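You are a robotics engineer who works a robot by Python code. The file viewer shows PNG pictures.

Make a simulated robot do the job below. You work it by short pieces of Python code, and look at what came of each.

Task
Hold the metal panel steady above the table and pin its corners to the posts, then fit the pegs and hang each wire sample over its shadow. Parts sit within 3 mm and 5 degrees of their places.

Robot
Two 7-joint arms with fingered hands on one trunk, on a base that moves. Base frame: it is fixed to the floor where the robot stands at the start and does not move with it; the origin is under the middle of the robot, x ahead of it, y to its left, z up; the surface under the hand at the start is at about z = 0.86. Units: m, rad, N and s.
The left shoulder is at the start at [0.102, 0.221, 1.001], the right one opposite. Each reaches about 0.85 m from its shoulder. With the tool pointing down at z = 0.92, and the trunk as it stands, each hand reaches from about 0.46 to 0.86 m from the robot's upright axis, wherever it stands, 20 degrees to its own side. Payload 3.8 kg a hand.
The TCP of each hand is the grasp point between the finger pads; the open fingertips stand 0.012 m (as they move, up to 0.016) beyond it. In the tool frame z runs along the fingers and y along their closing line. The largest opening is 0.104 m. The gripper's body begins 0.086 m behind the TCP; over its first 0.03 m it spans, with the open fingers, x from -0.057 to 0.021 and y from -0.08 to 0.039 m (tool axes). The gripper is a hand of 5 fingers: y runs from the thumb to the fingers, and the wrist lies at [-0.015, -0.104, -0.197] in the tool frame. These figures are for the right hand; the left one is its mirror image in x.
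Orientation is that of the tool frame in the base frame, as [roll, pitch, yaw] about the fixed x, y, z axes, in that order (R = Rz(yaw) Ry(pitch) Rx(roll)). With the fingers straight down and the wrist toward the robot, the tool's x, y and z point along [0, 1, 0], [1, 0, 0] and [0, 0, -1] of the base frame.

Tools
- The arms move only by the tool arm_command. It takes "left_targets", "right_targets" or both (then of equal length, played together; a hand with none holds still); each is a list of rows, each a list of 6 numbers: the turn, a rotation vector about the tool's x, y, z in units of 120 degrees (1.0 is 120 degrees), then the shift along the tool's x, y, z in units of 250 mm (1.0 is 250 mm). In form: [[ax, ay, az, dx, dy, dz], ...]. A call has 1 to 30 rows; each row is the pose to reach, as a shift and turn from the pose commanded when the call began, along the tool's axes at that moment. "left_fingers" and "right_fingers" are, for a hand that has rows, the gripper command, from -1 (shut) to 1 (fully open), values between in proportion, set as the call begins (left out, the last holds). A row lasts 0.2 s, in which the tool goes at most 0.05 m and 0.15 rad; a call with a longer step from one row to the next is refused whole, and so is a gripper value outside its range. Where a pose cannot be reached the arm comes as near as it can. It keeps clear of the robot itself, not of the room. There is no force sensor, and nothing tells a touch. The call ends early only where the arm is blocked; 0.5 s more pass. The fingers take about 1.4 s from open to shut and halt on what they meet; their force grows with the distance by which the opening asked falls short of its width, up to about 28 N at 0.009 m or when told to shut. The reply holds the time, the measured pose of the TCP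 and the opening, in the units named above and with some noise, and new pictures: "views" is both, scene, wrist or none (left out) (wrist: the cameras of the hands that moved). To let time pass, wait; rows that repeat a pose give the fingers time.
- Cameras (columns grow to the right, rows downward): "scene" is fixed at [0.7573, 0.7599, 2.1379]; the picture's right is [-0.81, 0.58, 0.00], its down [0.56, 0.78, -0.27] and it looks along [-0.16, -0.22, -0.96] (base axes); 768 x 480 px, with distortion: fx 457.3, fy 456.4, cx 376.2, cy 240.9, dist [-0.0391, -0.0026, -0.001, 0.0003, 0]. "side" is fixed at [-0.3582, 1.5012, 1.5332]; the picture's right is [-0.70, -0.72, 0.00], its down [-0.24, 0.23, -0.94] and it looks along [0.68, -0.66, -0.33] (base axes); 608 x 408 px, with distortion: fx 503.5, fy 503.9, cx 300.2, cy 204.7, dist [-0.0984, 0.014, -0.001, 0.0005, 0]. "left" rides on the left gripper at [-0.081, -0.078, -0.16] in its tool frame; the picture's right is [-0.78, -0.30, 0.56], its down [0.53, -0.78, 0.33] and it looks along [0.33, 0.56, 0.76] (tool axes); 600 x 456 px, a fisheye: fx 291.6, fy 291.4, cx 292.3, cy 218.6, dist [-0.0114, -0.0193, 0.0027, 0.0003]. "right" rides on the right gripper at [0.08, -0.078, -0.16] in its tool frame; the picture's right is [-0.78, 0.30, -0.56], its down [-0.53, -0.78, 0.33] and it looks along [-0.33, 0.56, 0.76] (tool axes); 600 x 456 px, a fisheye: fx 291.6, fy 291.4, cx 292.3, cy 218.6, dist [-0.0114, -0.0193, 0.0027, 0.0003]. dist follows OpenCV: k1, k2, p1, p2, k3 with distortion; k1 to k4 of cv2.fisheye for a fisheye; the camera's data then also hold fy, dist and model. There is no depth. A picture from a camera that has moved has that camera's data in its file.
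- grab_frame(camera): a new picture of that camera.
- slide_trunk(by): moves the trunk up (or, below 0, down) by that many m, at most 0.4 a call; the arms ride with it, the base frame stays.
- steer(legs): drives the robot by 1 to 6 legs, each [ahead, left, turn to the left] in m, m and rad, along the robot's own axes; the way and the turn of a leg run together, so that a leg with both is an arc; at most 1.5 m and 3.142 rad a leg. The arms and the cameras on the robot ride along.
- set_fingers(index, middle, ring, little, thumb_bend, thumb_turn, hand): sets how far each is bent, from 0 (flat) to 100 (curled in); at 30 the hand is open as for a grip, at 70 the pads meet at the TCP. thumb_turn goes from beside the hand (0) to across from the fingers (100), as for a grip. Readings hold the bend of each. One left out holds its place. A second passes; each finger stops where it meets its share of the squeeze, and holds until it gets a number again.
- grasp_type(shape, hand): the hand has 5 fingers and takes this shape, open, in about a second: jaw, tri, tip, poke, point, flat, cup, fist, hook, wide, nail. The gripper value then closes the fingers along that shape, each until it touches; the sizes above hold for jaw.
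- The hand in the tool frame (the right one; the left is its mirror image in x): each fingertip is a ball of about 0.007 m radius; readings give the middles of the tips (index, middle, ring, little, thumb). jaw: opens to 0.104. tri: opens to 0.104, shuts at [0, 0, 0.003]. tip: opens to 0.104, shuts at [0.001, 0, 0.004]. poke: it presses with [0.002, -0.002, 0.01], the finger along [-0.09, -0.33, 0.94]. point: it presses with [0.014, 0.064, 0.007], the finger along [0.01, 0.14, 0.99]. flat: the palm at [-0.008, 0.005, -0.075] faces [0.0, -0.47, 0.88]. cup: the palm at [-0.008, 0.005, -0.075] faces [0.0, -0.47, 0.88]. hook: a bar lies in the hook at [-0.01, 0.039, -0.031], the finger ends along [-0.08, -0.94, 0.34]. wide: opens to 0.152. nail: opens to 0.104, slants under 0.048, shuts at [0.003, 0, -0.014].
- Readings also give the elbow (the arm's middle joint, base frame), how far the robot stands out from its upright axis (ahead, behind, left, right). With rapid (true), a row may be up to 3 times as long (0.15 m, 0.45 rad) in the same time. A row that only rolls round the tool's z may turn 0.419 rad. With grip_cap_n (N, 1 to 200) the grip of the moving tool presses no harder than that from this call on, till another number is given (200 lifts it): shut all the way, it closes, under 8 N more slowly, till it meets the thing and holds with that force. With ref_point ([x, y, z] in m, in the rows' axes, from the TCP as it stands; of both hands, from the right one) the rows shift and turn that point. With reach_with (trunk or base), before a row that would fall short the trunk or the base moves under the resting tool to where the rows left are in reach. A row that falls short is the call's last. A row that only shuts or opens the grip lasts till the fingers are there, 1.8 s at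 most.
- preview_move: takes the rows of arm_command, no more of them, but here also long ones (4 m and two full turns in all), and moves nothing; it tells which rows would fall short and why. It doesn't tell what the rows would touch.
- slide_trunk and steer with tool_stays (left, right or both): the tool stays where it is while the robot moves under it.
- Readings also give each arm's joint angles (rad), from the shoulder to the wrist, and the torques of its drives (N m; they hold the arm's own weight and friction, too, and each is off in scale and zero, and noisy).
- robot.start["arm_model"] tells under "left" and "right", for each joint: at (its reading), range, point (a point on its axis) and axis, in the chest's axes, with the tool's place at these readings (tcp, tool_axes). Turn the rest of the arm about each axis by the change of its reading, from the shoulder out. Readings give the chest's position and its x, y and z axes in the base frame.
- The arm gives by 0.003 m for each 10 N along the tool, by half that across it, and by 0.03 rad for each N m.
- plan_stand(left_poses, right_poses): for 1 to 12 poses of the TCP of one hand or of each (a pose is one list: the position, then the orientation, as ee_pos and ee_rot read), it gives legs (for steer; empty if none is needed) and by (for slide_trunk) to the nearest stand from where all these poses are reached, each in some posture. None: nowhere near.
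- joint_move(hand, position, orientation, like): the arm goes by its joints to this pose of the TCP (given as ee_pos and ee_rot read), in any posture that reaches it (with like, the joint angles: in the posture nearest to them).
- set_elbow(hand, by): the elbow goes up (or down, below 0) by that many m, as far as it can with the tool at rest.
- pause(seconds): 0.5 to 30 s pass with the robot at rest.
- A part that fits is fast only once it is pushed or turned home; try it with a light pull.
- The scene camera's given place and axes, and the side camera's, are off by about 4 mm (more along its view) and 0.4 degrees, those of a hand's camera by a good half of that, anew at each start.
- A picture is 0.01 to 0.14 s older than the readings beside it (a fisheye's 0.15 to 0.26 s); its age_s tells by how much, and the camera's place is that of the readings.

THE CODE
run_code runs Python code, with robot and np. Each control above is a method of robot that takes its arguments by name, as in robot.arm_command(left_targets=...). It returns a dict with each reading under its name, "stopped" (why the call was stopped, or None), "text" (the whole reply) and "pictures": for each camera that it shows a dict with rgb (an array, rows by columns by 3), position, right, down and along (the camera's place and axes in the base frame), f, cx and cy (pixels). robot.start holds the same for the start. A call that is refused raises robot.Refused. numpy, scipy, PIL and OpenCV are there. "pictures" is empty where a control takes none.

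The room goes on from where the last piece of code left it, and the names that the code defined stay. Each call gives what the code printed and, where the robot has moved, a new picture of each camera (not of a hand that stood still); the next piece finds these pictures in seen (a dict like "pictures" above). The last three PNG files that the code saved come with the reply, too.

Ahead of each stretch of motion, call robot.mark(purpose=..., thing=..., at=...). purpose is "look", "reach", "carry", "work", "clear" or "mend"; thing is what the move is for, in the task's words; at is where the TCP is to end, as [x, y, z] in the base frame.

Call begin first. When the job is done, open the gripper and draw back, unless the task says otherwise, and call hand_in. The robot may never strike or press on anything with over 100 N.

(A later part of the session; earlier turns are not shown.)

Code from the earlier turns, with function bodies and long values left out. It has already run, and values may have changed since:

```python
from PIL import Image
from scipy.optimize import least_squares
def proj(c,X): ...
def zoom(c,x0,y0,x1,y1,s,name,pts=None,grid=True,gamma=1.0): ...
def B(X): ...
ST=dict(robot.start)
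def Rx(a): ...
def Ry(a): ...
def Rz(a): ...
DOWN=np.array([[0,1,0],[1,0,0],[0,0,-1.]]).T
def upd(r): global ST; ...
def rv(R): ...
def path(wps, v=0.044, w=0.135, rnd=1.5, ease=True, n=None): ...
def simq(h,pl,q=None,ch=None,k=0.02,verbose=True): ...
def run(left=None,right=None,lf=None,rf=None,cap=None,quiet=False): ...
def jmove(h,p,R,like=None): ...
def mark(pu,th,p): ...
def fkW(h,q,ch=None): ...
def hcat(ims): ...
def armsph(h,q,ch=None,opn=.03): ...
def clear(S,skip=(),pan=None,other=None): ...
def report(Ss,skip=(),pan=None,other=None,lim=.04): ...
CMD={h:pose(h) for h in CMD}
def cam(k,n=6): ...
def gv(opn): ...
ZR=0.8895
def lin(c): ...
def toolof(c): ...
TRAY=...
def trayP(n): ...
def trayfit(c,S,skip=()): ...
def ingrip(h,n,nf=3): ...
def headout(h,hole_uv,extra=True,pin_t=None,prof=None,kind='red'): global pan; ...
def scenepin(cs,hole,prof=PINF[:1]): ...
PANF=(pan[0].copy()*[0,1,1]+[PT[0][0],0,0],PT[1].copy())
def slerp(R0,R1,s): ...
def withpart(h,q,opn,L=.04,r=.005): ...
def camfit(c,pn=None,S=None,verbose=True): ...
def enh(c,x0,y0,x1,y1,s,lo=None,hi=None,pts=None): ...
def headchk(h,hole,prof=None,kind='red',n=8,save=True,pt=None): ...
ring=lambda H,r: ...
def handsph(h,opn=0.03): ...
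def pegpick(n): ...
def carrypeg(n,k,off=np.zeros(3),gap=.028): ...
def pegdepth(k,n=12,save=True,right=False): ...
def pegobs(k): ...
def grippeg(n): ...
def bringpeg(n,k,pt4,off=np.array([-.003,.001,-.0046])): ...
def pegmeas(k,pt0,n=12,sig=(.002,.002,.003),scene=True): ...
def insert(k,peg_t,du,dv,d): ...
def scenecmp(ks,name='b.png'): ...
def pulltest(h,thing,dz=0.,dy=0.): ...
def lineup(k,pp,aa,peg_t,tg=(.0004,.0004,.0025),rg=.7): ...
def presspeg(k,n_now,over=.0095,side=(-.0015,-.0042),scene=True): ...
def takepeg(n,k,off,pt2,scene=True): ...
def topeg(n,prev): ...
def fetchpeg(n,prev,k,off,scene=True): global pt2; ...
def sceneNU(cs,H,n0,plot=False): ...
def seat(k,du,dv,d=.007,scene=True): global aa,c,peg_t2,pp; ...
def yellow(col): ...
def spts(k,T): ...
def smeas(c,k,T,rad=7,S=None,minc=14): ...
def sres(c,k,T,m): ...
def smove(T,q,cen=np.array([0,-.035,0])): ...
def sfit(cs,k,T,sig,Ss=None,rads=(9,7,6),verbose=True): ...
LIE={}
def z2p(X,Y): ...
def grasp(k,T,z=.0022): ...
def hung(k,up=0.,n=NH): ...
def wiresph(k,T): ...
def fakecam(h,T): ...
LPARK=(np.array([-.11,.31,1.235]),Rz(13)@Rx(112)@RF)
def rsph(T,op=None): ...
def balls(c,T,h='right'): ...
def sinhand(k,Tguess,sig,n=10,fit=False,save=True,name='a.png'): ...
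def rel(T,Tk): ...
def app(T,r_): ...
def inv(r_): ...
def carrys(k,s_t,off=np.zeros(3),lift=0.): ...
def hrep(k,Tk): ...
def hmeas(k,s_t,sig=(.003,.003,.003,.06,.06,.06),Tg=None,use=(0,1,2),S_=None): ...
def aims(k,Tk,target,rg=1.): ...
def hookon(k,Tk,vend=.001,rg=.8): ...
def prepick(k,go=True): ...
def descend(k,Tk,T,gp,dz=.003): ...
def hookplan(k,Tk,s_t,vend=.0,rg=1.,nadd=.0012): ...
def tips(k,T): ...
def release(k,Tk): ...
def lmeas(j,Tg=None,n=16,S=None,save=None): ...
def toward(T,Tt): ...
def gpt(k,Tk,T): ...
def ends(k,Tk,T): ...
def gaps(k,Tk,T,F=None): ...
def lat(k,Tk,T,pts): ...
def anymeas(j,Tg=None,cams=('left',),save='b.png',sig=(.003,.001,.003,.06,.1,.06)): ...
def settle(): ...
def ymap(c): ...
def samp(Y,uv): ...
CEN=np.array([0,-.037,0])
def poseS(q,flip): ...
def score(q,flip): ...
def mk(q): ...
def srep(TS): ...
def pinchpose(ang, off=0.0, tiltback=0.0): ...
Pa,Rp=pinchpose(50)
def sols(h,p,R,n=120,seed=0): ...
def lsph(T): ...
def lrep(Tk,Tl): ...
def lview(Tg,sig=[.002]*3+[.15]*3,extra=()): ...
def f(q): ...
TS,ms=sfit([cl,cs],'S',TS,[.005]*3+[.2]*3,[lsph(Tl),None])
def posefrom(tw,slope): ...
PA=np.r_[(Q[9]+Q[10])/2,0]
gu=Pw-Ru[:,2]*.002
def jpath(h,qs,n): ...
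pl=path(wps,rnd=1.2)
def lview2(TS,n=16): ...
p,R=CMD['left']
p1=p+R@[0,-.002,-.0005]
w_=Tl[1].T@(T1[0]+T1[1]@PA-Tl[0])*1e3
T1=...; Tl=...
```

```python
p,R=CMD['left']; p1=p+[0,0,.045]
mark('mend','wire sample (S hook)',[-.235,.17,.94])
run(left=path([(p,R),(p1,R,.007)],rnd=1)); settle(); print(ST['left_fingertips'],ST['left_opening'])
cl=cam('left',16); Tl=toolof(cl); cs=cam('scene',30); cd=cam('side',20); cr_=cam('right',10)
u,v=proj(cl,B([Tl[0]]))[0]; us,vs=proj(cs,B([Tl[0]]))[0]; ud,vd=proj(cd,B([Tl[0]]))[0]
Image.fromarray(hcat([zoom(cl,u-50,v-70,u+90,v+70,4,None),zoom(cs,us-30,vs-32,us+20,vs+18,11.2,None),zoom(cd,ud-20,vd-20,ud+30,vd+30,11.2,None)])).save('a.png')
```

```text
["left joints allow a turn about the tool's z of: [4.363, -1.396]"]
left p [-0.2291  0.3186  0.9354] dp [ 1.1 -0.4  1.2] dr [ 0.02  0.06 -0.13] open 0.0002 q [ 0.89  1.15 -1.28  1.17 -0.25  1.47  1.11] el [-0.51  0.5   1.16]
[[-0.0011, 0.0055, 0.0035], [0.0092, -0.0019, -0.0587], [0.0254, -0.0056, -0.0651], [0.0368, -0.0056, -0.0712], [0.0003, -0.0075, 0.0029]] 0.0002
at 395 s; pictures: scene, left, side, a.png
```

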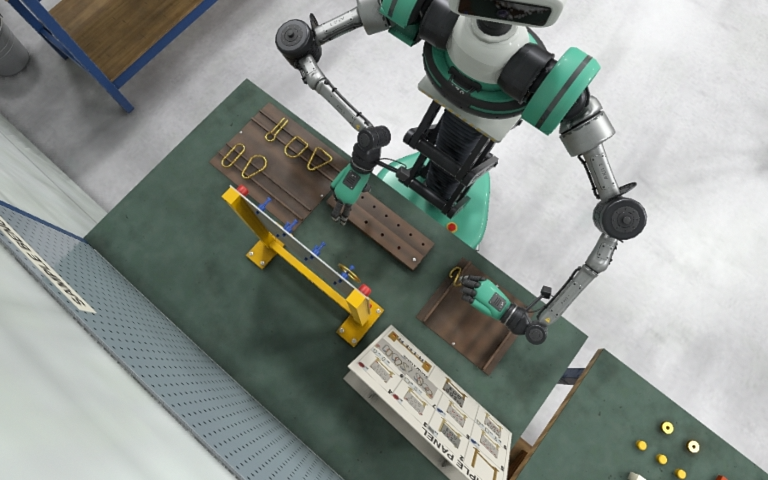

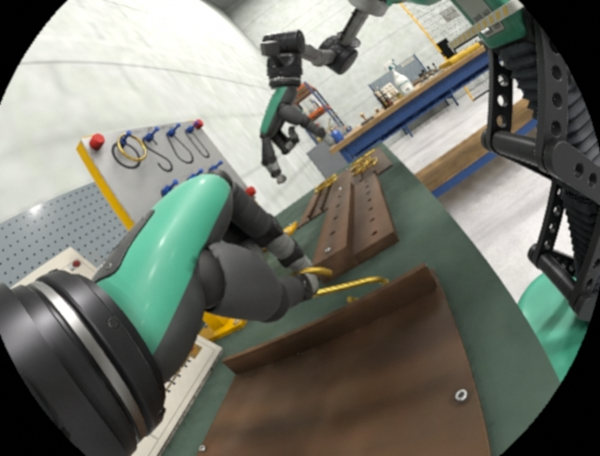

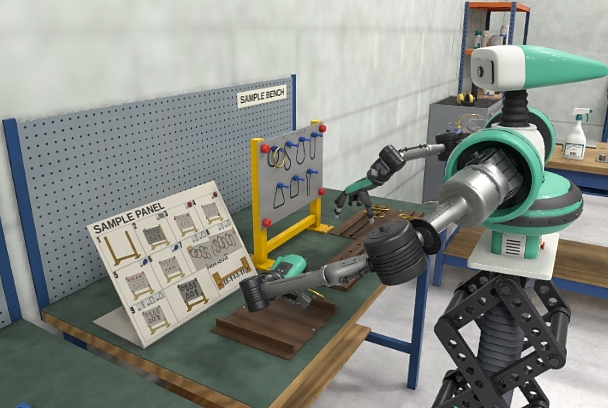

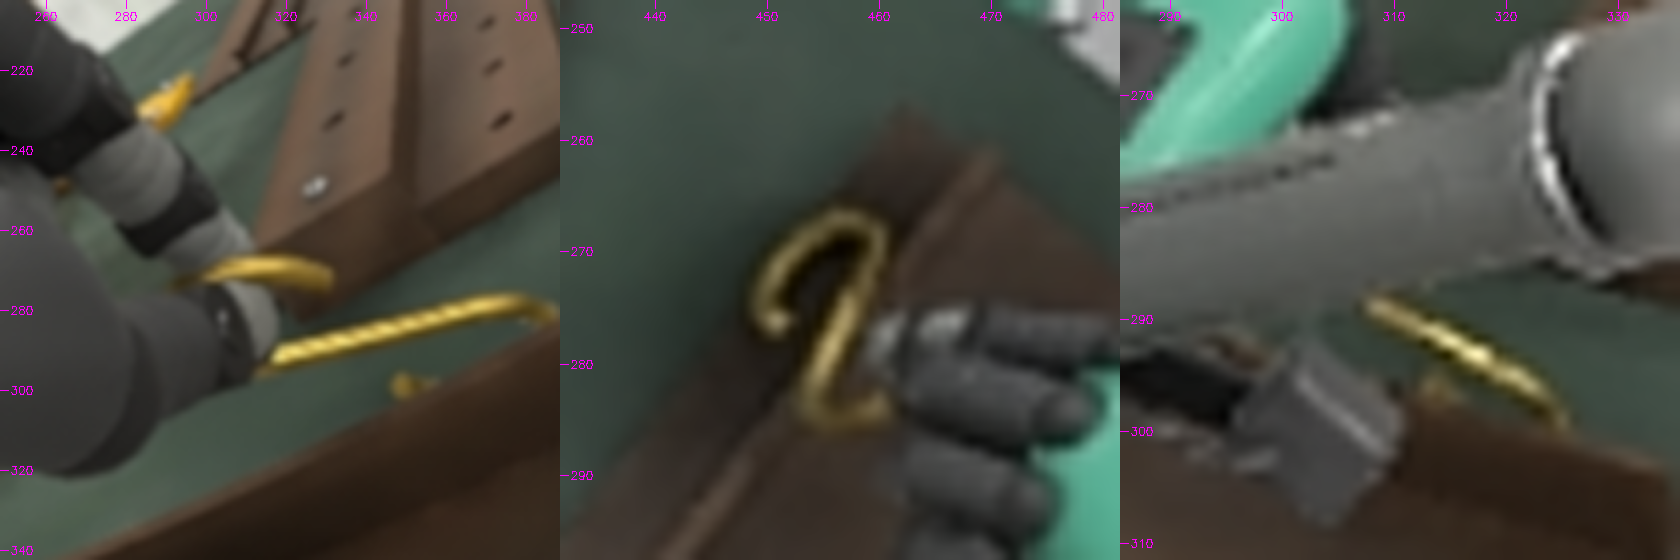

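```python
idx=[32,58,72,88]; pxs=np.array([(454,283),(459.5,270),(453,267.5),(451,276.5)],float)
R0=Rx(55)@Rz(-35)@Ry(180); p0=Tl[0]-R0@PA
def f(q):
    Tq=mk(q); P=spts('S',Tq); return np.r_[(proj(cs,B(P[idx]))-pxs).ravel()*.5,(proj(cl,B(P[[0,88]]))-[(329,272),(348,299)]).ravel()*.5,(Tq[0]+Tq[1]@PA-Tl[0])*300]
r=least_squares(f,np.r_[p0,rv(R0)]); print(r.cost); T1=mk(r.x); srep(T1); lrep(T1,Tl)
T1,Tl=lview(T1,[.003]*3+[.1]*3)
print(np.round((spts('S',T1)[2:20:2]-Tl[0])@Tl[1]*1e3,1))
```

```text
1.6890384996539825
top [-0.2201  0.3189  0.9343] bottom [-0.2546  0.279   0.8669] centre [-0.2365  0.2987  0.9003] lowest [-0.2469  0.2776  0.8656] 76 normal [ 0.066  0.844 -0.533] axis [0.4   0.467 0.789]
   pinch point in tool [-3.1 -0.6 -1.3] normal in tool [ 0.09 -0.98 -0.2 ] axis [ 0.41  0.22 -0.88]
   S n [39, 46] rms [0.24, 0.49]
   pinch point in tool [-1.2  0.5 -2. ] normal in tool [ 0.08 -0.97 -0.24] axis [ 0.47  0.25 -0.85]
top [-0.2182  0.3184  0.9348] bottom [-0.2575  0.282   0.8681] centre [-0.237   0.2999  0.9011] lowest [-0.2499  0.2805  0.8662] 76 normal [ 0.05   0.865 -0.5  ] axis [0.456 0.426 0.782]
[[-12.4  -2.5   6.7]
 [-10.4  -1.5   3.4]
 [ -7.4  -0.7   0.9]
 [ -4.    0.1  -1. ]
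 [ -0.2   0.6  -2.1]
 [  3.8   1.   -2.1]
 [  7.7   1.1  -1.4]
 [ 11.2   0.9   0.3]
 [ 14.    0.4   3.2]]
at 395 s; pictures: a.png
```

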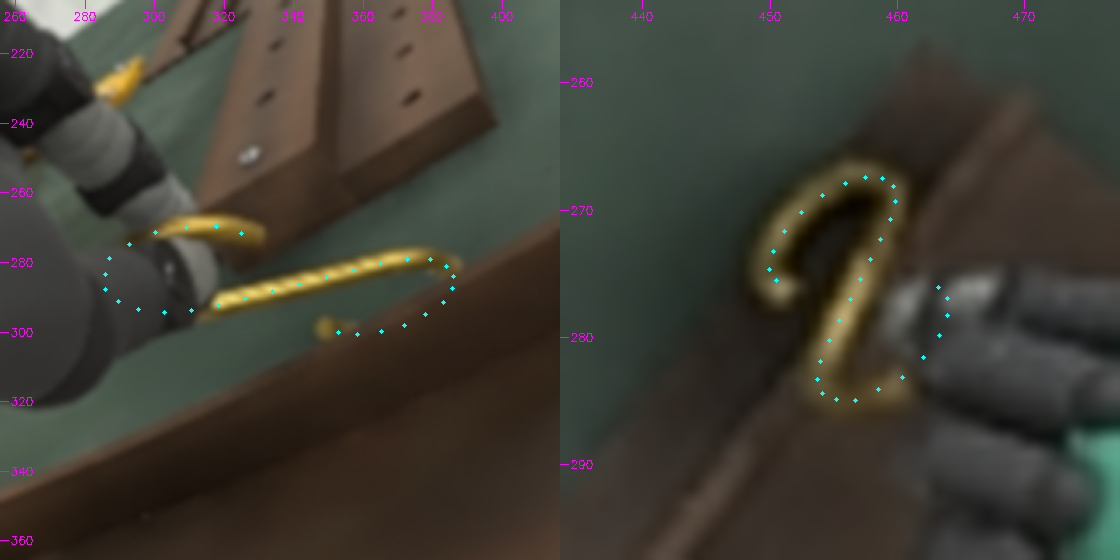

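```python
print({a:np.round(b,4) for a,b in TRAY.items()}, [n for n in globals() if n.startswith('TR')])
p,R=CMD['left']; Rv=Rz(-15)@DOWN
a=np.array([-.245,.285,.957]); Ra=slerp(R,Rv,.12); b=np.array([-.245,.27,1.0]); e_=np.array([-.243,.155,.985])
pl=path([(p,R),(a,Ra,.008),(b,slerp(R,Rv,.35),.012),(e_+[0,.02,.012],Rv,.018),(e_,Rv,.01)],w=.085,rnd=2.3)
o=simq('left',pl); print(len(pl),o[:,12].min(),o[:,5].min())
pR,RR=CMD['right']; WAIT=(np.array([-.19,-.11,.985]),Rz(15)@DOWN); plR=path([(pR,RR),WAIT],v=.02); oR=simq('right',plR,verbose=False); SRw=armsph('right',oR[-1,:7],opn=.1)
report([armsph('left',q[:7],opn=.0) for q in o],pan=PANF,other=SRw,lim=.07)
fin=np.array([-.163,.135,.905]); pl3=path([(e_,Rv),(e_+[0,0,-.025],Rv),(fin,Rv)]); o3=simq('left',pl3,q=o[-1,:7])
report([armsph('left',q[:7],opn=.0) for q in o3],pan=PANF,other=SRw,lim=.07)
```

```text
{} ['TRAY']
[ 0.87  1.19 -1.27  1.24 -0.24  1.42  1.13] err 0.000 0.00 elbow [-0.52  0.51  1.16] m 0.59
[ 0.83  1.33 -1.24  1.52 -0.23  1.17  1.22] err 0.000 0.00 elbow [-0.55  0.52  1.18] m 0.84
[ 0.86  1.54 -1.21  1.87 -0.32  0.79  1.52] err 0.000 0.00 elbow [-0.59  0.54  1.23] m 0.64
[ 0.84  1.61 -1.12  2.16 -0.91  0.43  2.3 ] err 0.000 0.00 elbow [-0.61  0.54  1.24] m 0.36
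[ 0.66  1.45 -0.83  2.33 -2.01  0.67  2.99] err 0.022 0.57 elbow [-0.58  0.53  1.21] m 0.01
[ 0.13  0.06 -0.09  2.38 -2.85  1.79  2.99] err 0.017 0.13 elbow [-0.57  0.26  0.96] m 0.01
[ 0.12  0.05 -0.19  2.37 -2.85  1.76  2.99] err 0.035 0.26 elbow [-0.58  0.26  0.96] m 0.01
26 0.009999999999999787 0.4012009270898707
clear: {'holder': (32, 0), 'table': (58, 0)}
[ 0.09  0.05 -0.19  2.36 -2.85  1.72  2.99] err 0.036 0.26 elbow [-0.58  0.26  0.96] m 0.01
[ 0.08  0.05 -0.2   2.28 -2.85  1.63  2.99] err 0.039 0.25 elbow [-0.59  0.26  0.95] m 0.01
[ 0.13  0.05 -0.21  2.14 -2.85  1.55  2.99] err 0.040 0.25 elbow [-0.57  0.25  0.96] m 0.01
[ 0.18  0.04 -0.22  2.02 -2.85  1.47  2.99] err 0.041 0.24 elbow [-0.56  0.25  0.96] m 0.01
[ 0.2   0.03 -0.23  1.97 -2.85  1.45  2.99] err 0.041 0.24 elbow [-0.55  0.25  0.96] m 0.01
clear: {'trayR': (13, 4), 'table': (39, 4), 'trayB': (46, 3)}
at 395 s; pictures: none, as the robot has not moved
```

```python
Rv=Rz(180)@DOWN@Rx(15); print(np.round(Rv,2))
p,R=CMD['left']
a=np.array([-.245,.285,.957]); b=np.array([-.24,.27,1.0]); e_=np.array([-.168,.14,.99])
pl=path([(p,R),(a,slerp(R,Rv,.1),.008),(b,slerp(R,Rv,.3),.012),(e_+[-.005,.015,.012],Rv,.018),(e_,Rv,.01)],w=.085,rnd=2.3)
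o=simq('left',pl); print(len(pl),o[:,12].min(),o[:,5].min())
pR,RR=CMD['right']; SRw=armsph('right',ST['right_joint angles'],opn=.1); oth=np.r_[SRw,wiresph('ring',hung('ring'))]
report([armsph('left',q[:7],opn=.0) for q in o],pan=PANF,other=oth,lim=.07)
fin=np.array([-.2445,.14,.9]); pl3=path([(e_,Rv),(e_+[0,0,-.045],Rv),(fin,Rv)]); o3=simq('left',pl3,q=o[-1,:7])
report([armsph('left',q[:7],opn=.0) for q in o3],pan=PANF,other=oth,lim=.07)
# block edges seen by the right camera
c=cam('right',12)
E=[[x,y,ZR] for x in (-.228,-.178) for y in np.arange(-.12,.2,.01)]+[[x,.193,ZR] for x in np.arange(-.228,-.178,.005)]
zoom(c,0,120,320,400,3.5,'a.png',proj(c,B(E)))
```

```text
[[-0.   -0.97  0.26]
 [-1.    0.   -0.  ]
 [ 0.   -0.26 -0.97]]
[ 0.91  1.19 -1.25  1.31 -0.34  1.44  1.13] err 0.000 0.00 elbow [-0.52  0.51  1.16] m 0.57
[ 1.06  1.15 -1.23  1.41 -0.57  1.53  1.19] err 0.000 0.00 elbow [-0.5   0.5   1.18] m 0.47
[ 1.23  0.98 -1.26  1.41 -0.84  1.67  1.16] err 0.000 0.00 elbow [-0.45  0.47  1.18] m 0.34
[ 1.38  0.78 -1.36  1.4  -1.07  1.76  1.07] err 0.000 0.00 elbow [-0.4   0.43  1.2 ] m 0.25
[ 1.51  0.59 -1.5   1.4  -1.27  1.79  0.94] err 0.000 0.00 elbow [-0.37  0.39  1.22] m 0.21
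[ 1.56  0.48 -1.59  1.35 -1.32  1.76  0.89] err 0.000 0.00 elbow [-0.35  0.36  1.23] m 0.25
30 0.21243907768344994 1.432559658094887
clear: {'peg_ringk': (29, 29), 'holder': (32, 0), 'arm': (40, 29), 'pinTL': (44, 23), 'peg_ring': (51, 29), 'table': (58, 0), 'panel': (59, 23), 'postL': (60, 23), 'peg_Sk': (63, 29)}
[ 1.55  0.47 -1.61  1.34 -1.33  1.74  0.88] err 0.000 0.00 elbow [-0.35  0.36  1.22] m 0.27
[ 1.51  0.48 -1.64  1.36 -1.35  1.68  0.88] err 0.000 0.00 elbow [-0.35  0.36  1.21] m 0.33
[ 1.47  0.54 -1.66  1.49 -1.37  1.62  0.94] err 0.000 0.00 elbow [-0.36  0.37  1.2 ] m 0.39
[ 1.44  0.59 -1.69  1.61 -1.4   1.56  1.01] err 0.000 0.00 elbow [-0.37  0.39  1.2 ] m 0.45
[ 1.44  0.61 -1.7   1.65 -1.41  1.54  1.03] err 0.000 0.00 elbow [-0.37  0.39  1.19] m 0.46
clear: {'trayR': (5, 4), 'trayB': (12, 4), 'table': (25, 4), 'peg_ringk': (30, 0), 'arm': (40, 4), 'peg_ring': (51, 0), 'pinTL': (53, 0), 'peg_trik': (63, 1), 'panel': (63, 0), 'peg_Sk': (63, 0), 'postL': (67, 0)}
at 395 s; pictures: a.png
```

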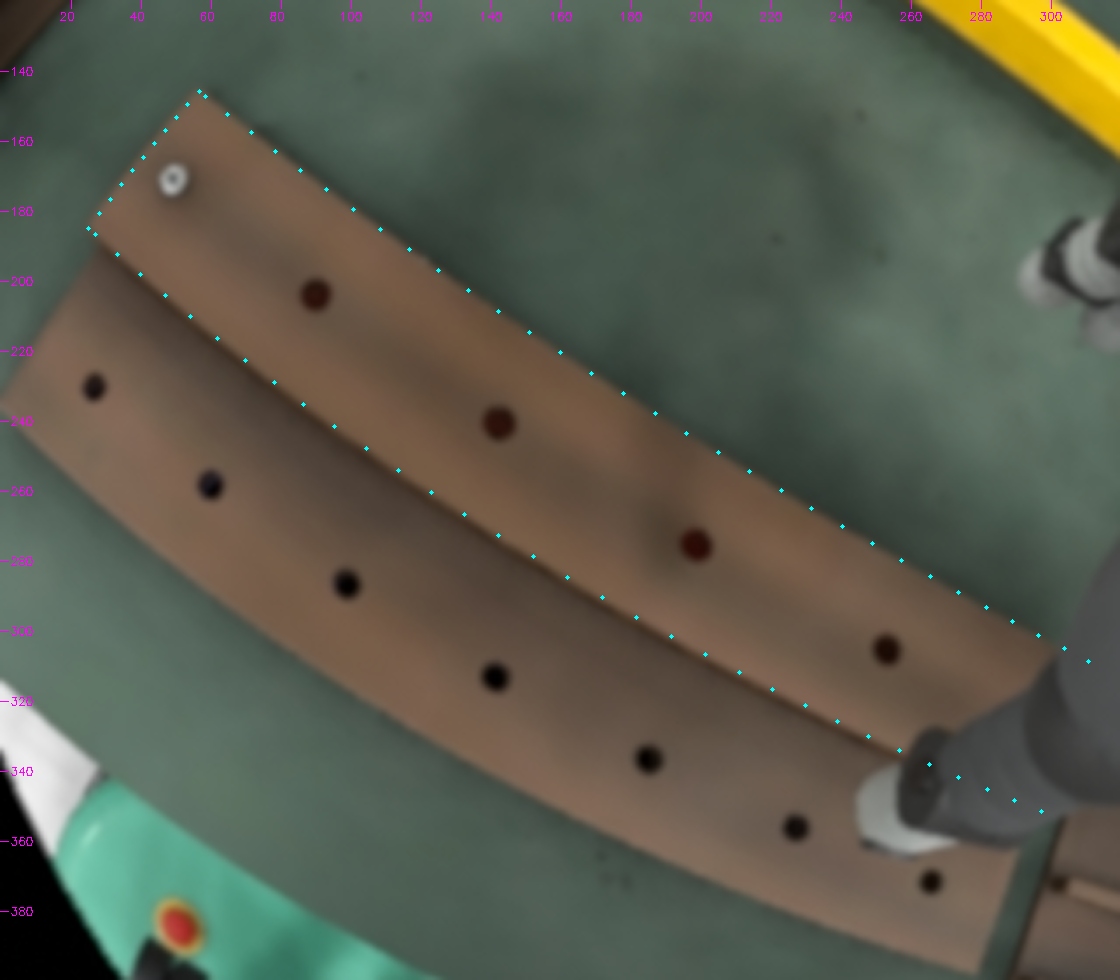

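```python
mark('mend','wire sample (S hook)',fin)
run(left=pl); upd(robot.pause(seconds=1.0)); print(ST['left_fingertips'])
cl=cam('left',12); Tl=toolof(cl); cs=cam('scene',20); cd=cam('side',20); cr_=cam('right',10)
ims=[]
for c_,w in ((cl,75),(cr_,70),(cs,28),(cd,28)):
    u,v=proj(c_,B([Tl[0]-[0,0,.035]]))[0]; u=max(u,w); v=max(v,w); ims.append(zoom(c_,u-w,v-w,u+w,v+w,220/w,None))
Image.fromarray(hcat(ims)).save('a.png')
```

```text
["left joints allow a turn about the tool's z of: [4.014, -2.094]"]
left p [-0.1679  0.1406  0.9899] dp [ 0.1  0.6 -0.1] dr [0.06 0.01 0.09] open 0.0002 q [ 1.5   0.48 -1.5   1.35 -1.38  1.8   0.9 ] el [-0.35  0.36  1.22]
[[-0.0016, 0.0051, 0.0038], [0.0092, -0.0019, -0.0587], [0.0251, -0.0042, -0.0647], [0.0368, -0.0056, -0.0712], [-0.0009, -0.006, 0.0028]]
at 402 s; pictures: scene, left, side, a.png
```

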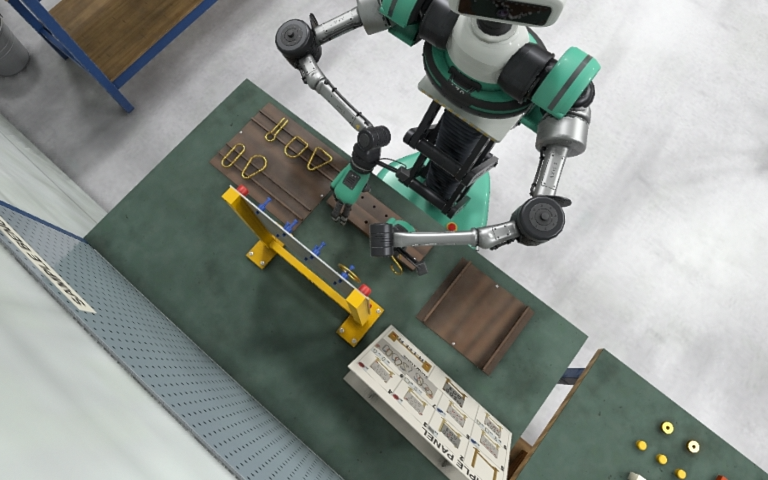

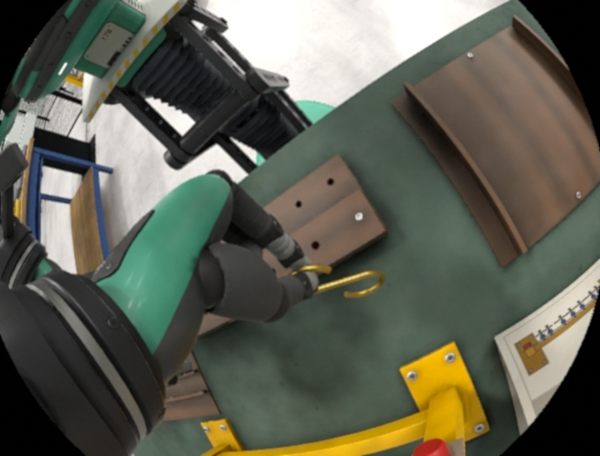

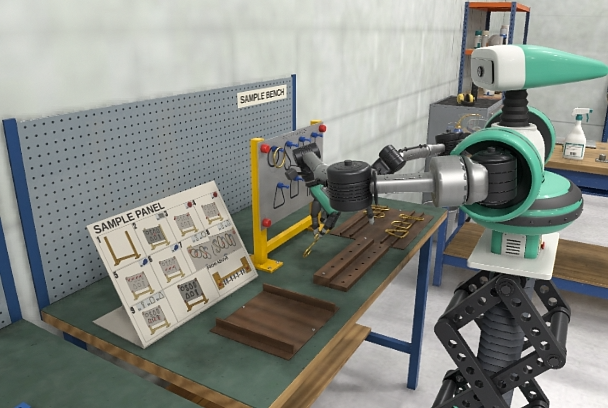

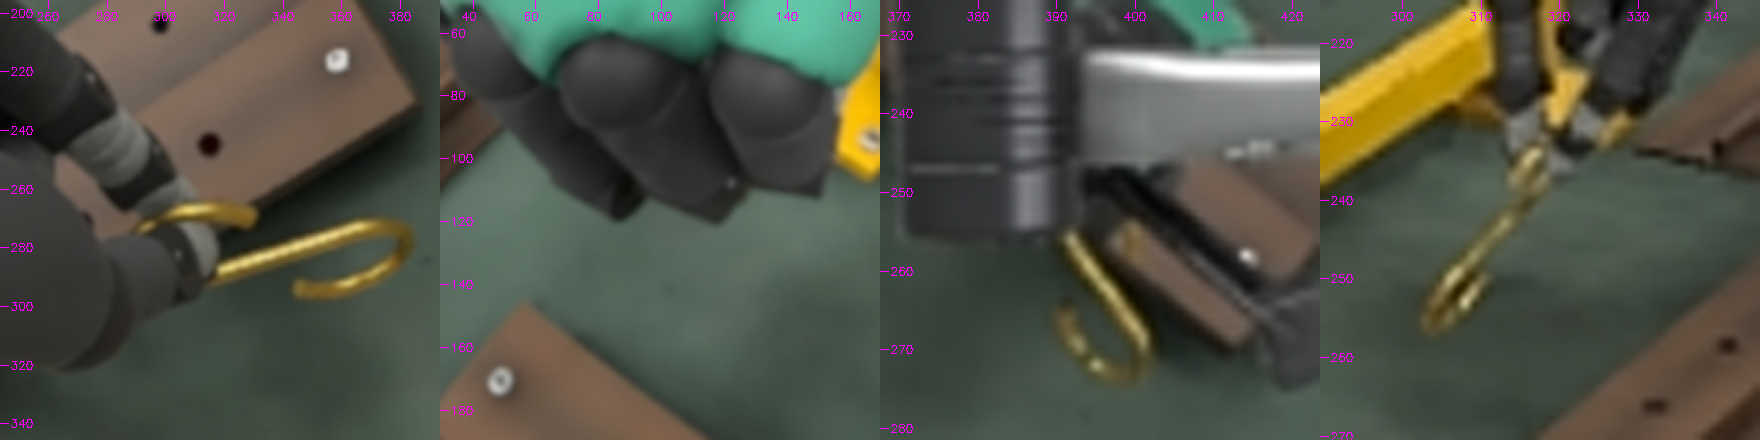

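```python
sR=(np.array([-.0012,.0005,-.002]),None)
nrm=np.array([0.08,-0.97,-0.24]); ax=np.array([0.47,0.25,-0.85]); nrm/=np.linalg.norm(nrm); ax-=nrm*(ax@nrm); ax/=np.linalg.norm(ax)
Rk=Tl[1]@np.c_[np.cross(ax,nrm),ax,nrm]; Tg=(Tl[0]+Tl[1]@sR[0]-Rk@PA,Rk)
T1,Tl=lview(Tg,[.003]*3+[.1]*3,extra=('side',))
print(np.round((spts('S',T1)[2:20:2]-Tl[0])@Tl[1]*1e3,1)); print(Tl[0])
```

```text
S n [55, 39, 29] rms [0.27, 0.44, 0.73]
   pinch point in tool [-2.4  0.6 -2.8] normal in tool [ 0.02 -0.99 -0.16] axis [ 0.44  0.15 -0.89]
top [-0.168   0.132   0.9943] bottom [-0.1364  0.1698  0.9244] centre [-0.1521  0.1501  0.9589] lowest [-0.1356  0.1621  0.9223] 76 normal [ 0.914 -0.018  0.405] axis [-0.371 -0.438  0.819]
[[-13.3  -1.1   6.7]
 [-11.4  -0.5   3.1]
 [ -8.5  -0.1   0.5]
 [ -5.2   0.3  -1.7]
 [ -1.4   0.6  -3. ]
 [  2.6   0.7  -3.2]
 [  6.6   0.8  -2.7]
 [ 10.2   0.6  -1.1]
 [ 13.1   0.2   1.6]]
[-0.16675783  0.14057961  0.99222948]
at 402 s; pictures: a.png
```

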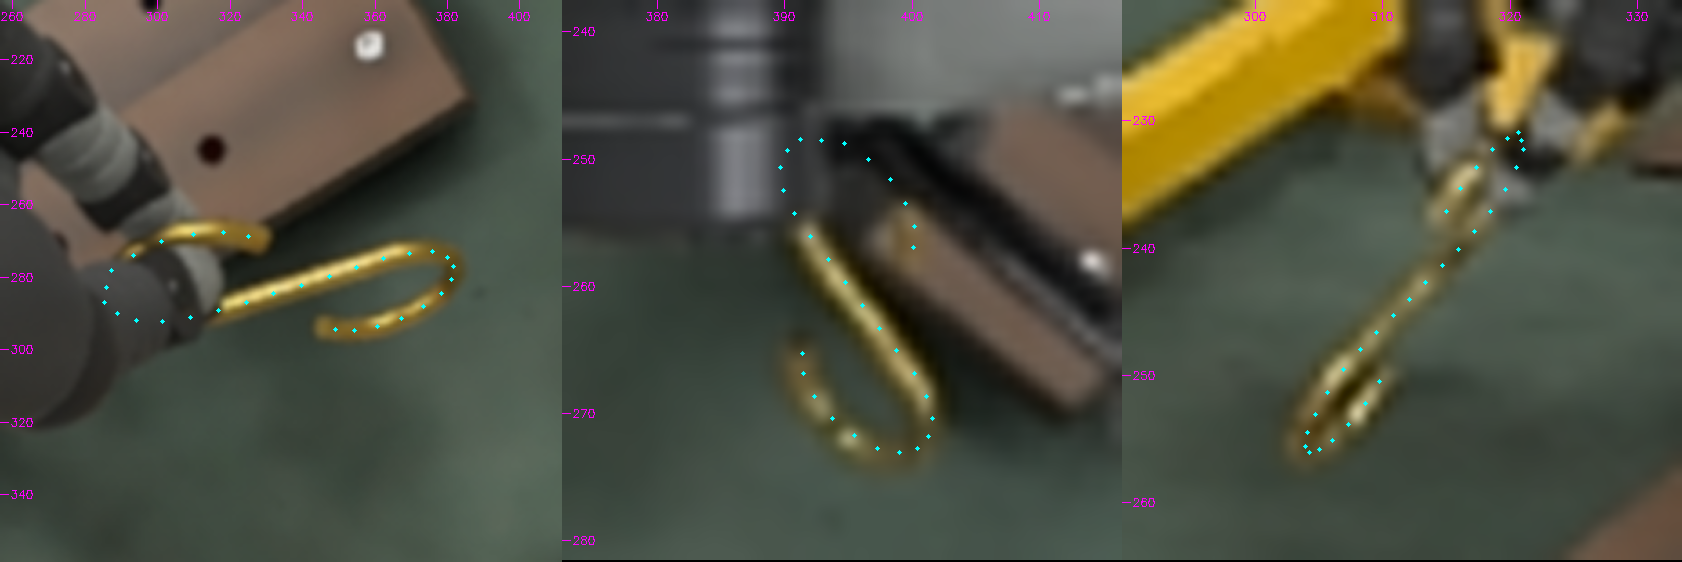

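```python
p,R=CMD['left']; off=p-Tl[0]; Rv2=Rz(-10)@R
def arc(a,r=.063): return np.array([-.178-r*np.cos(np.radians(a)),.138,.8925+r*np.sin(np.radians(a))-.003])+off
wps=[(p,R),(arc(70)+[.002,0,.002],Rv2,.014)]+[(arc(a),Rv2,.008) for a in (60,50,40,30,20,11)]
pl=path(wps,rnd=1.5); o=simq('left',pl,verbose=False); print(len(pl),o[:,12].min(),np.round(pl[-1][0],4))
report([armsph('left',q[:7],opn=.0) for q in o],pan=PANF,other=oth,lim=.05)
run(left=pl); settle(); print(ST['left_fingertips'])
Rk=Rz(-10)@Ry(-55)@T1[1]; cl=cam('left',12); Tl=toolof(cl); Tg=(Tl[0]+Tl[1]@[-.002,0,-.003]-Rk@PA,Rk)
ims=[]
for c_,w in ((cl,75),(cam('right',10),70),(cam('scene',20),28),(cam('side',20),28)):
    uv=proj(c_,B(spts('S',Tg))); u,v=uv.mean(0); u=max(u,w); v=max(v,w); ims.append(zoom(c_,u-w,v-w,u+w,v+w,220/w,None,uv[::4]))
Image.fromarray(hcat(ims)).save('a.png')
```

```text
14 0.21614880281811155 [-0.2411  0.1374  0.8993]
clear: {'trayR': (3, 13), 'trayB': (12, 13), 'table': (24, 13), 'peg_ringk': (32, 0), 'arm': (34, 11)}
["left joints allow a turn about the tool's z of: [2.793, -2.094]"]
left p [-0.2421  0.1368  0.9   ] dp [-1.  -0.6  0.7] dr [ 0.1  -0.06  0.  ] open 0.0002 q [ 1.35  0.58 -1.6   1.64 -1.51  1.65  0.89] el [-0.37  0.39  1.18]
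[[-0.0023, 0.0037, 0.0039], [0.0092, -0.0019, -0.0587], [0.0251, -0.0042, -0.0647], [0.0368, -0.0056, -0.0712], [-0.0008, -0.0056, 0.0024]]
at 406 s; pictures: scene, left, side, a.png
```

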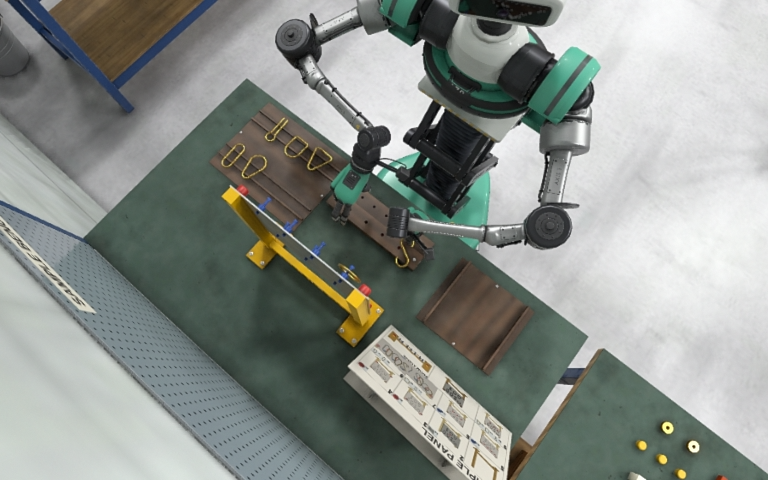

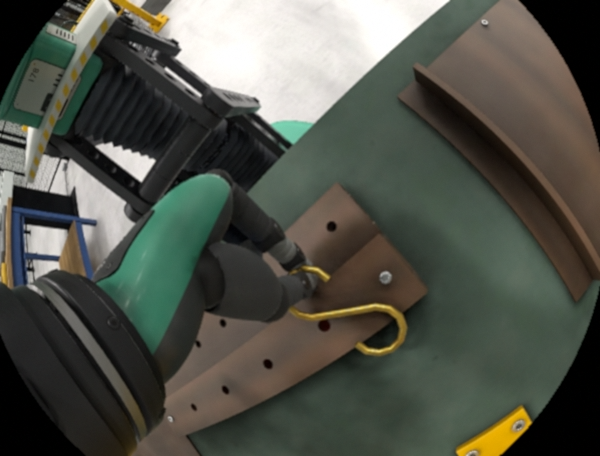

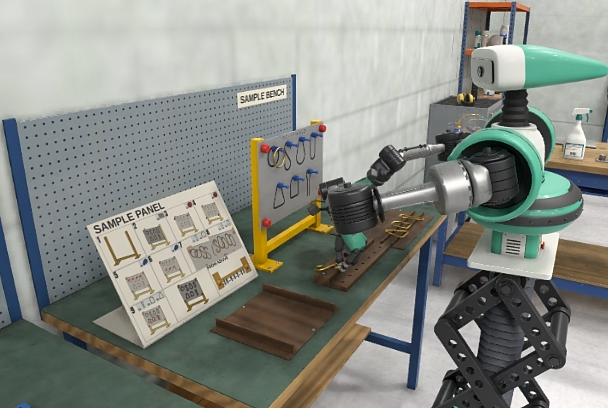

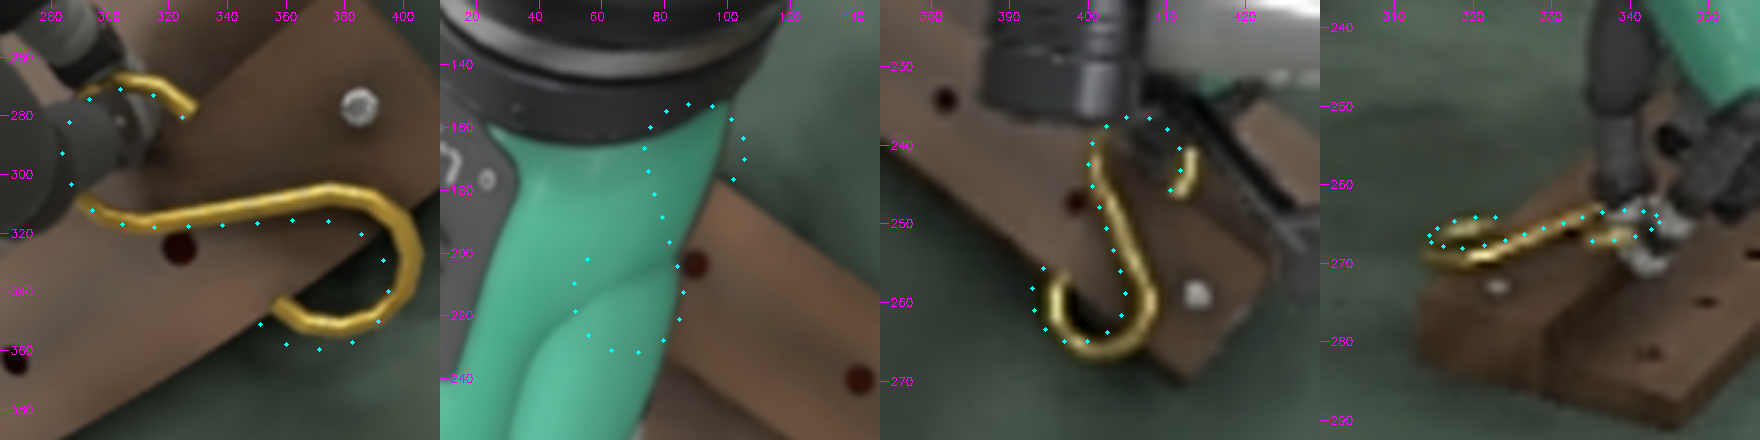

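```python
Tg=(Tg[0]+Tg[1]@PA-Rz(7)@Tg[1]@PA,Rz(7)@Tg[1])
T1,Tl=lview(Tg,[.003]*3+[.1]*3,extra=('side',)); T1,Tl=lview(T1,[.003]*3+[.1]*3,extra=('side',))
cen=T1[0]+T1[1]@CEN
if abs(cen[0]+.203)<.006:
    mark('clear','wire sample (S hook)',CMD['left'][0]+[0,0,.06])
    run(left=[CMD['left']],lf=gv(.015)); settle()
    Rk=Rz(np.degrees(np.arctan2(T1[1][1,1],T1[1][0,1]))-90); Tg=(np.r_[cen[:2],.892]-Rk@CEN,Rk)
    T1,Tl=lview(Tg,[.003]*3+[.1]*3,extra=('side',)); print(ST['left_fingertips'])
    F=np.array(ST['left_fingertips']); P=spts('S',T1)
    for i in (0,4): t=Tl[0]+Tl[1]@F[i]; print(np.round(t,4),'horizontal gap',np.round(np.linalg.norm((P-t)[:,:2],axis=1).min()*1e3-9.5,1))
```

```text
S n [65, 54, 32] rms [0.46, 0.59, 0.74]
   pinch point in tool [-2.6 -0.1 -6. ] normal in tool [ 0.01 -0.48 -0.88] axis [ 0.53  0.75 -0.4 ]
top [-0.2403  0.1285  0.9066] bottom [-0.1629  0.1611  0.8902] centre [-0.2012  0.1439  0.8983] lowest [-0.1619  0.1493  0.8894] 78 normal [ 0.227 -0.049  0.973] axis [-0.906 -0.376  0.192]
   S n [65, 55, 33] rms [0.46, 0.59, 0.69]
   pinch point in tool [-2.6 -0.  -6. ] normal in tool [ 0.01 -0.48 -0.88] axis [ 0.53  0.75 -0.4 ]
top [-0.2403  0.1285  0.9066] bottom [-0.1629  0.1611  0.8902] centre [-0.2012  0.1439  0.8983] lowest [-0.1619  0.1493  0.8894] 78 normal [ 0.226 -0.048  0.973] axis [-0.906 -0.376  0.192]
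["left joints allow a turn about the tool's z of: [2.793, -2.094]"]
left p [-0.242   0.1367  0.9002] dp [-1.  -0.7  0.9] dr [ 0.1  -0.06  0.  ] open 0.0136 q [ 1.35  0.58 -1.6   1.64 -1.51  1.65  0.89] el [-0.37  0.39  1.18]
   S n [72, 63, 42] rms [0.32, 0.5, 0.55]
   pinch point in tool [-5.9  3.7  8.2] normal in tool [ 0.   -0.25 -0.97] axis [ 0.48  0.85 -0.22]
top [-0.2402  0.1318  0.8924] bottom [-0.1593  0.1595  0.8933] centre [-0.1994  0.1448  0.8929] lowest [-0.2402  0.1318  0.8924] 15 normal [-0.01  -0.005  1.   ] axis [-0.947 -0.32  -0.011]
[[-0.0018, 0.0153, 0.0042], [0.0085, -0.0042, -0.0473], [0.025, -0.0068, -0.0562], [0.036, -0.0077, -0.0623], [-0.0008, -0.0171, 0.0028]]
[-0.252   0.1408  0.8932] horizontal gap 2.5
[-0.2217  0.1345  0.9031] horizontal gap 4.1
at 408 s; pictures: scene, left, side, a.png
```

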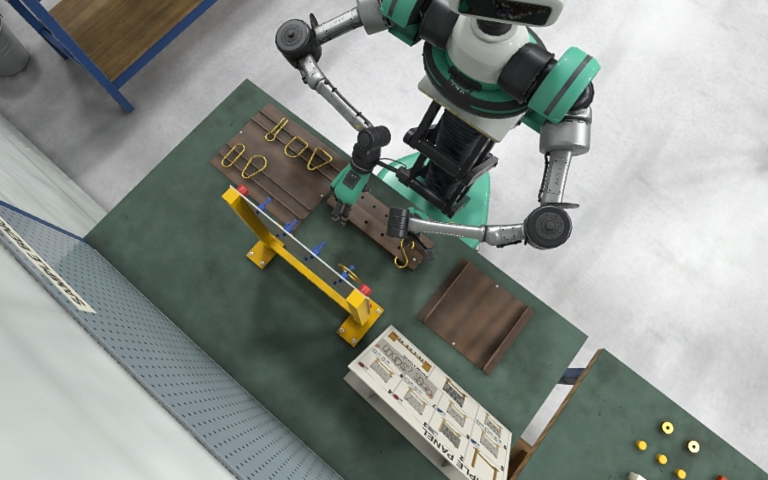

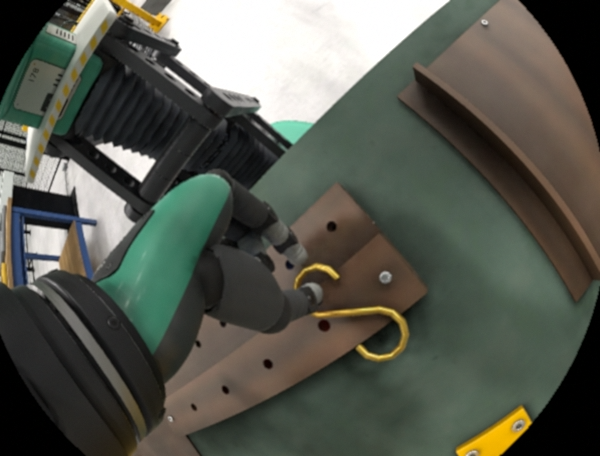

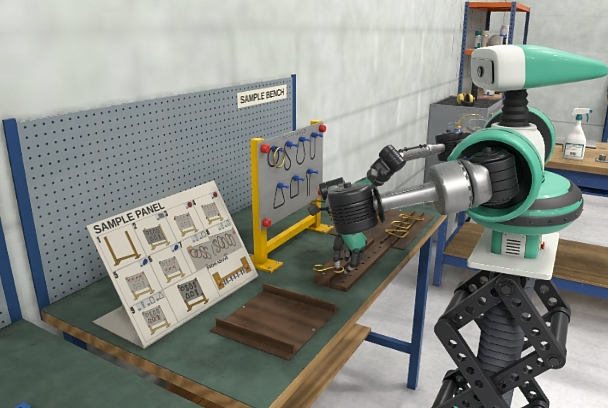

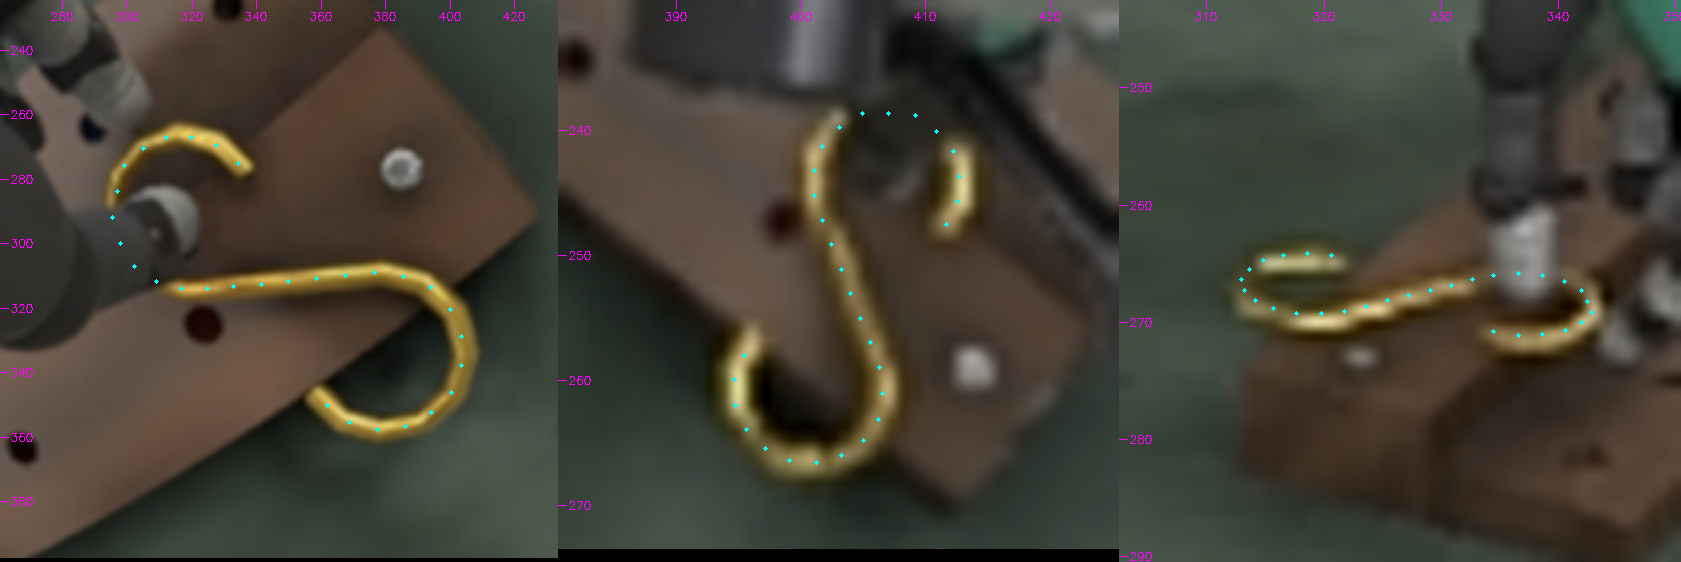

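```python
TS=T1; p,R=CMD['left']
up=p+[0,.10,.12]
pl=path([(p,R),(p+[-.0008,0,.025],R,.012),(up,R)],rnd=1); o=simq('left',pl,verbose=False)
qP=np.array([1.32,1.56,-1.12,2.25,0.94,-0.45,-1.14]); q0=o[-1,:7]
report([armsph('left',q[:7],opn=.015) for q in o[2:]],pan=PANF,other=oth,lim=.06)
report([armsph('left',q0+(qP-q0)*t,opn=.015) for t in np.linspace(0,1,25)],pan=PANF,other=oth,lim=.1)
print([np.round(fkW('left',q0+(qP-q0)*t)[0],2).tolist() for t in np.linspace(0,1,7)])
```

```text
clear: {'arm': (30, 0), 'trayR': (32, 0), 'trayB': (39, 0), 'table': (51, 0)}
clear: {'arm': (-12, 8), 'pinTL': (98, 20)}
[[-0.24, 0.24, 1.02], [-0.26, 0.13, 1.06], [-0.24, 0.07, 1.15], [-0.19, 0.08, 1.25], [-0.13, 0.15, 1.31], [-0.1, 0.24, 1.3], [-0.11, 0.31, 1.24]]
at 408 s; pictures: none, as the robot has not moved
```

```python
up=np.array([-.22,.39,1.08]); Rup=slerp(R,Rp,.8)
pl=path([(p,R),(p+[-.0008,0,.025],R,.012),(p+[0,.03,.07],R),(up,Rup)],rnd=1); o=simq('left',pl,verbose=False); q0=o[-1,:7]; print(len(pl),o[:,12].min(),np.round(q0,2))
report([armsph('left',q[:7],opn=.015) for q in o[2:]],pan=PANF,other=oth,lim=.06)
Ss=[armsph('left',q0+(qP-q0)*t,opn=.015) for t in np.linspace(0,1,25)]
report(Ss,pan=PANF,other=oth,lim=.1)
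worst=min(min(clear(S,(),PANF,oth).values()) for S in Ss); print(worst)
if worst>.05:
    mark('clear','wire sample (S hook)',LPARK[0])
    run(left=pl); r=jmove('left',LPARK[0],LPARK[1],like=qP); print(r['stopped']); settle()
    Sl=armsph('left',ST['left_joint angles'],opn=.02)
    Tr=anymeas('ring',save=None)
    c=cam('right',12); cs=cam('scene',24)
    T2,ms=sfit([c,cs],'S',TS,[.003]*3+[.05]*3); srep(T2)
```

```text
12 0.25872611939857815 [ 1.6   1.44 -1.41  1.84 -1.45  1.69 -0.65]
clear: {'arm': (31, 0), 'trayR': (39, 0), 'trayB': (46, 0), 'table': (58, 0)}
clear: {}
0.12547411607002193
["left joints allow a turn about the tool's z of: [1.745, -5.061]"]
left p [-0.2195  0.3902  1.0812] dp [0.5 0.2 1.2] dr [-0.09 -0.07 -0.06] open 0.0136 q [ 1.54  1.44 -1.33  1.84 -1.46  1.7  -0.65] el [-0.56  0.53  1.25]
left p [-0.1082  0.3111  1.2339] dp [ 1.8  1.1 -1.1] dr [-0.15 -0.16  0.03] open 0.0135 q [ 1.29  1.56 -1.11  2.25  0.92 -0.45 -1.12] el [-0.59  0.54  1.25]
None
   ring n [79] rms [0.25]
   top off (u,v,n) [ 0.7 -0.4 19.6] turn (u,v,n) [ 0.6  0.3 -0. ]
   S n [82, 83] rms [0.3, 0.55]
top [-0.2405  0.1326  0.8913] bottom [-0.1594  0.1599  0.8916] centre [-0.1997  0.1454  0.8914] lowest [-0.2323  0.1517  0.8911] 4 normal [-0.009  0.013  1.   ] axis [-0.949 -0.315 -0.004]
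at 415 s; pictures: scene, left, side
```

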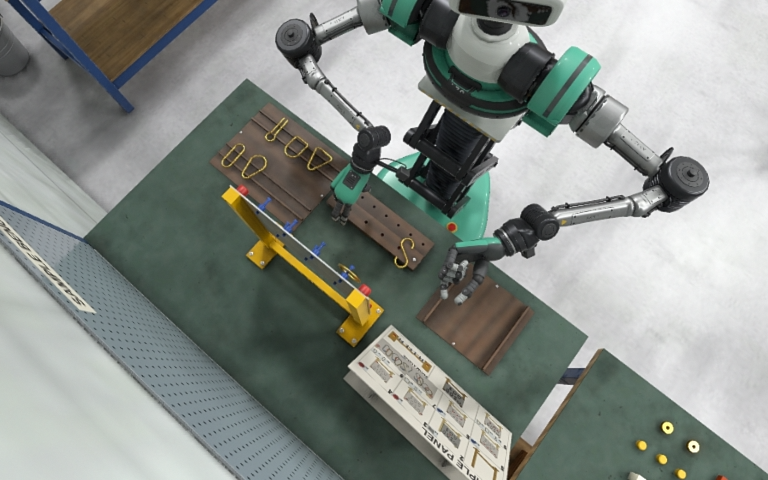

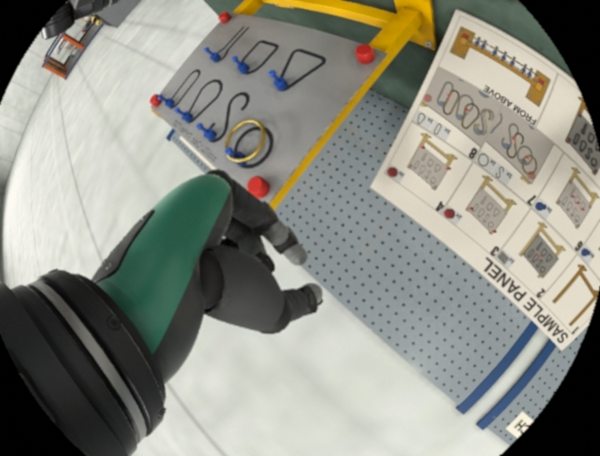

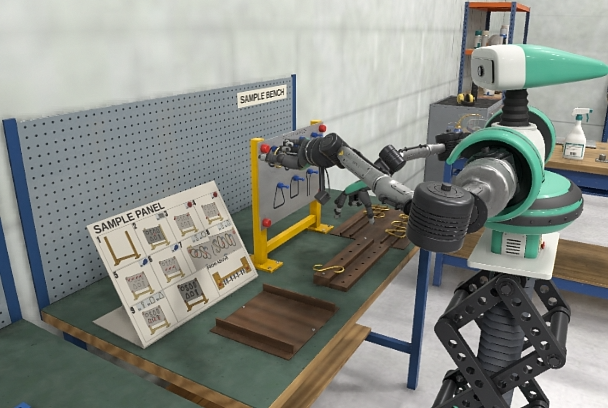

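```python
k='S'; CEN=np.array([0,-.0371,0]); cen=T2[0]+T2[1]@CEN
yaw=np.degrees(np.arctan2(-T2[1][1,1],-T2[1][0,1])); Rk=Rz(yaw-90); LIE['S']=(np.r_[cen[:2],.892]-Rk@CEN,Rk); print(yaw)
g,Rg=grasp(k,LIE[k]); pre=g+[0,0,.035]; p,R=CMD['right']
pl=path([(p,R),(g+[0,-.02,.065],Rg),(pre,Rg,.025)]); o=simq('right',pl,verbose=False); print(len(pl),o[:,12].min())
report([armsph('right',q[:7],opn=.1) for q in o],pan=PANF,other=Sl,lim=.06)
mark('mend','wire sample (S hook)',g)
run(right=pl); settle(); print(ST['right_fingertips'])
Tk,T,gp,c=sinhand(k,LIE[k],[.004,.004,.003,1e-4,1e-4,.06]); print(Tk[0],T[0])
Tq=(Tk[0]+2*Tk[1]@CEN,Tk[1]@Rz(180)); sfit([c],k,Tq,[.004,.004,.003,1e-4,1e-4,.06],[rsph(T)]);
```

```text
18.363006152597578
7 0.41706058054629835
clear: {'trayR': (38, 6), 'trayB': (44, 6), 'table': (56, 6)}
["right joints allow a turn about the tool's z of: [1.571, -2.443]"]
right p [-0.1993  0.1452  0.9297] dp [1.3 0.1 0.5] dr [ 0.03  0.1  -0.09] open 0.0952 q [ 1.24  0.21 -1.53  1.69  0.59 -1.33  1.24] el [-0.35 -0.23  1.14]
[[0.0087, 0.0571, 0.0045], [-0.0094, 0.057, 0.0042], [-0.0256, -0.0068, -0.0547], [-0.036, -0.0082, -0.0622], [0.0001, -0.0579, 0.002]]
   S n [72] rms [0.45]
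   grasp point in tool [-1.2 -1.7 38.1] turn [-0.1  0.1 -0.3]
[-0.163906    0.15571264  0.89029239] [-0.19881711  0.14534945  0.92836946]
   S n [73] rms [0.45]
at 417 s; pictures: scene, right, side, a.png
```

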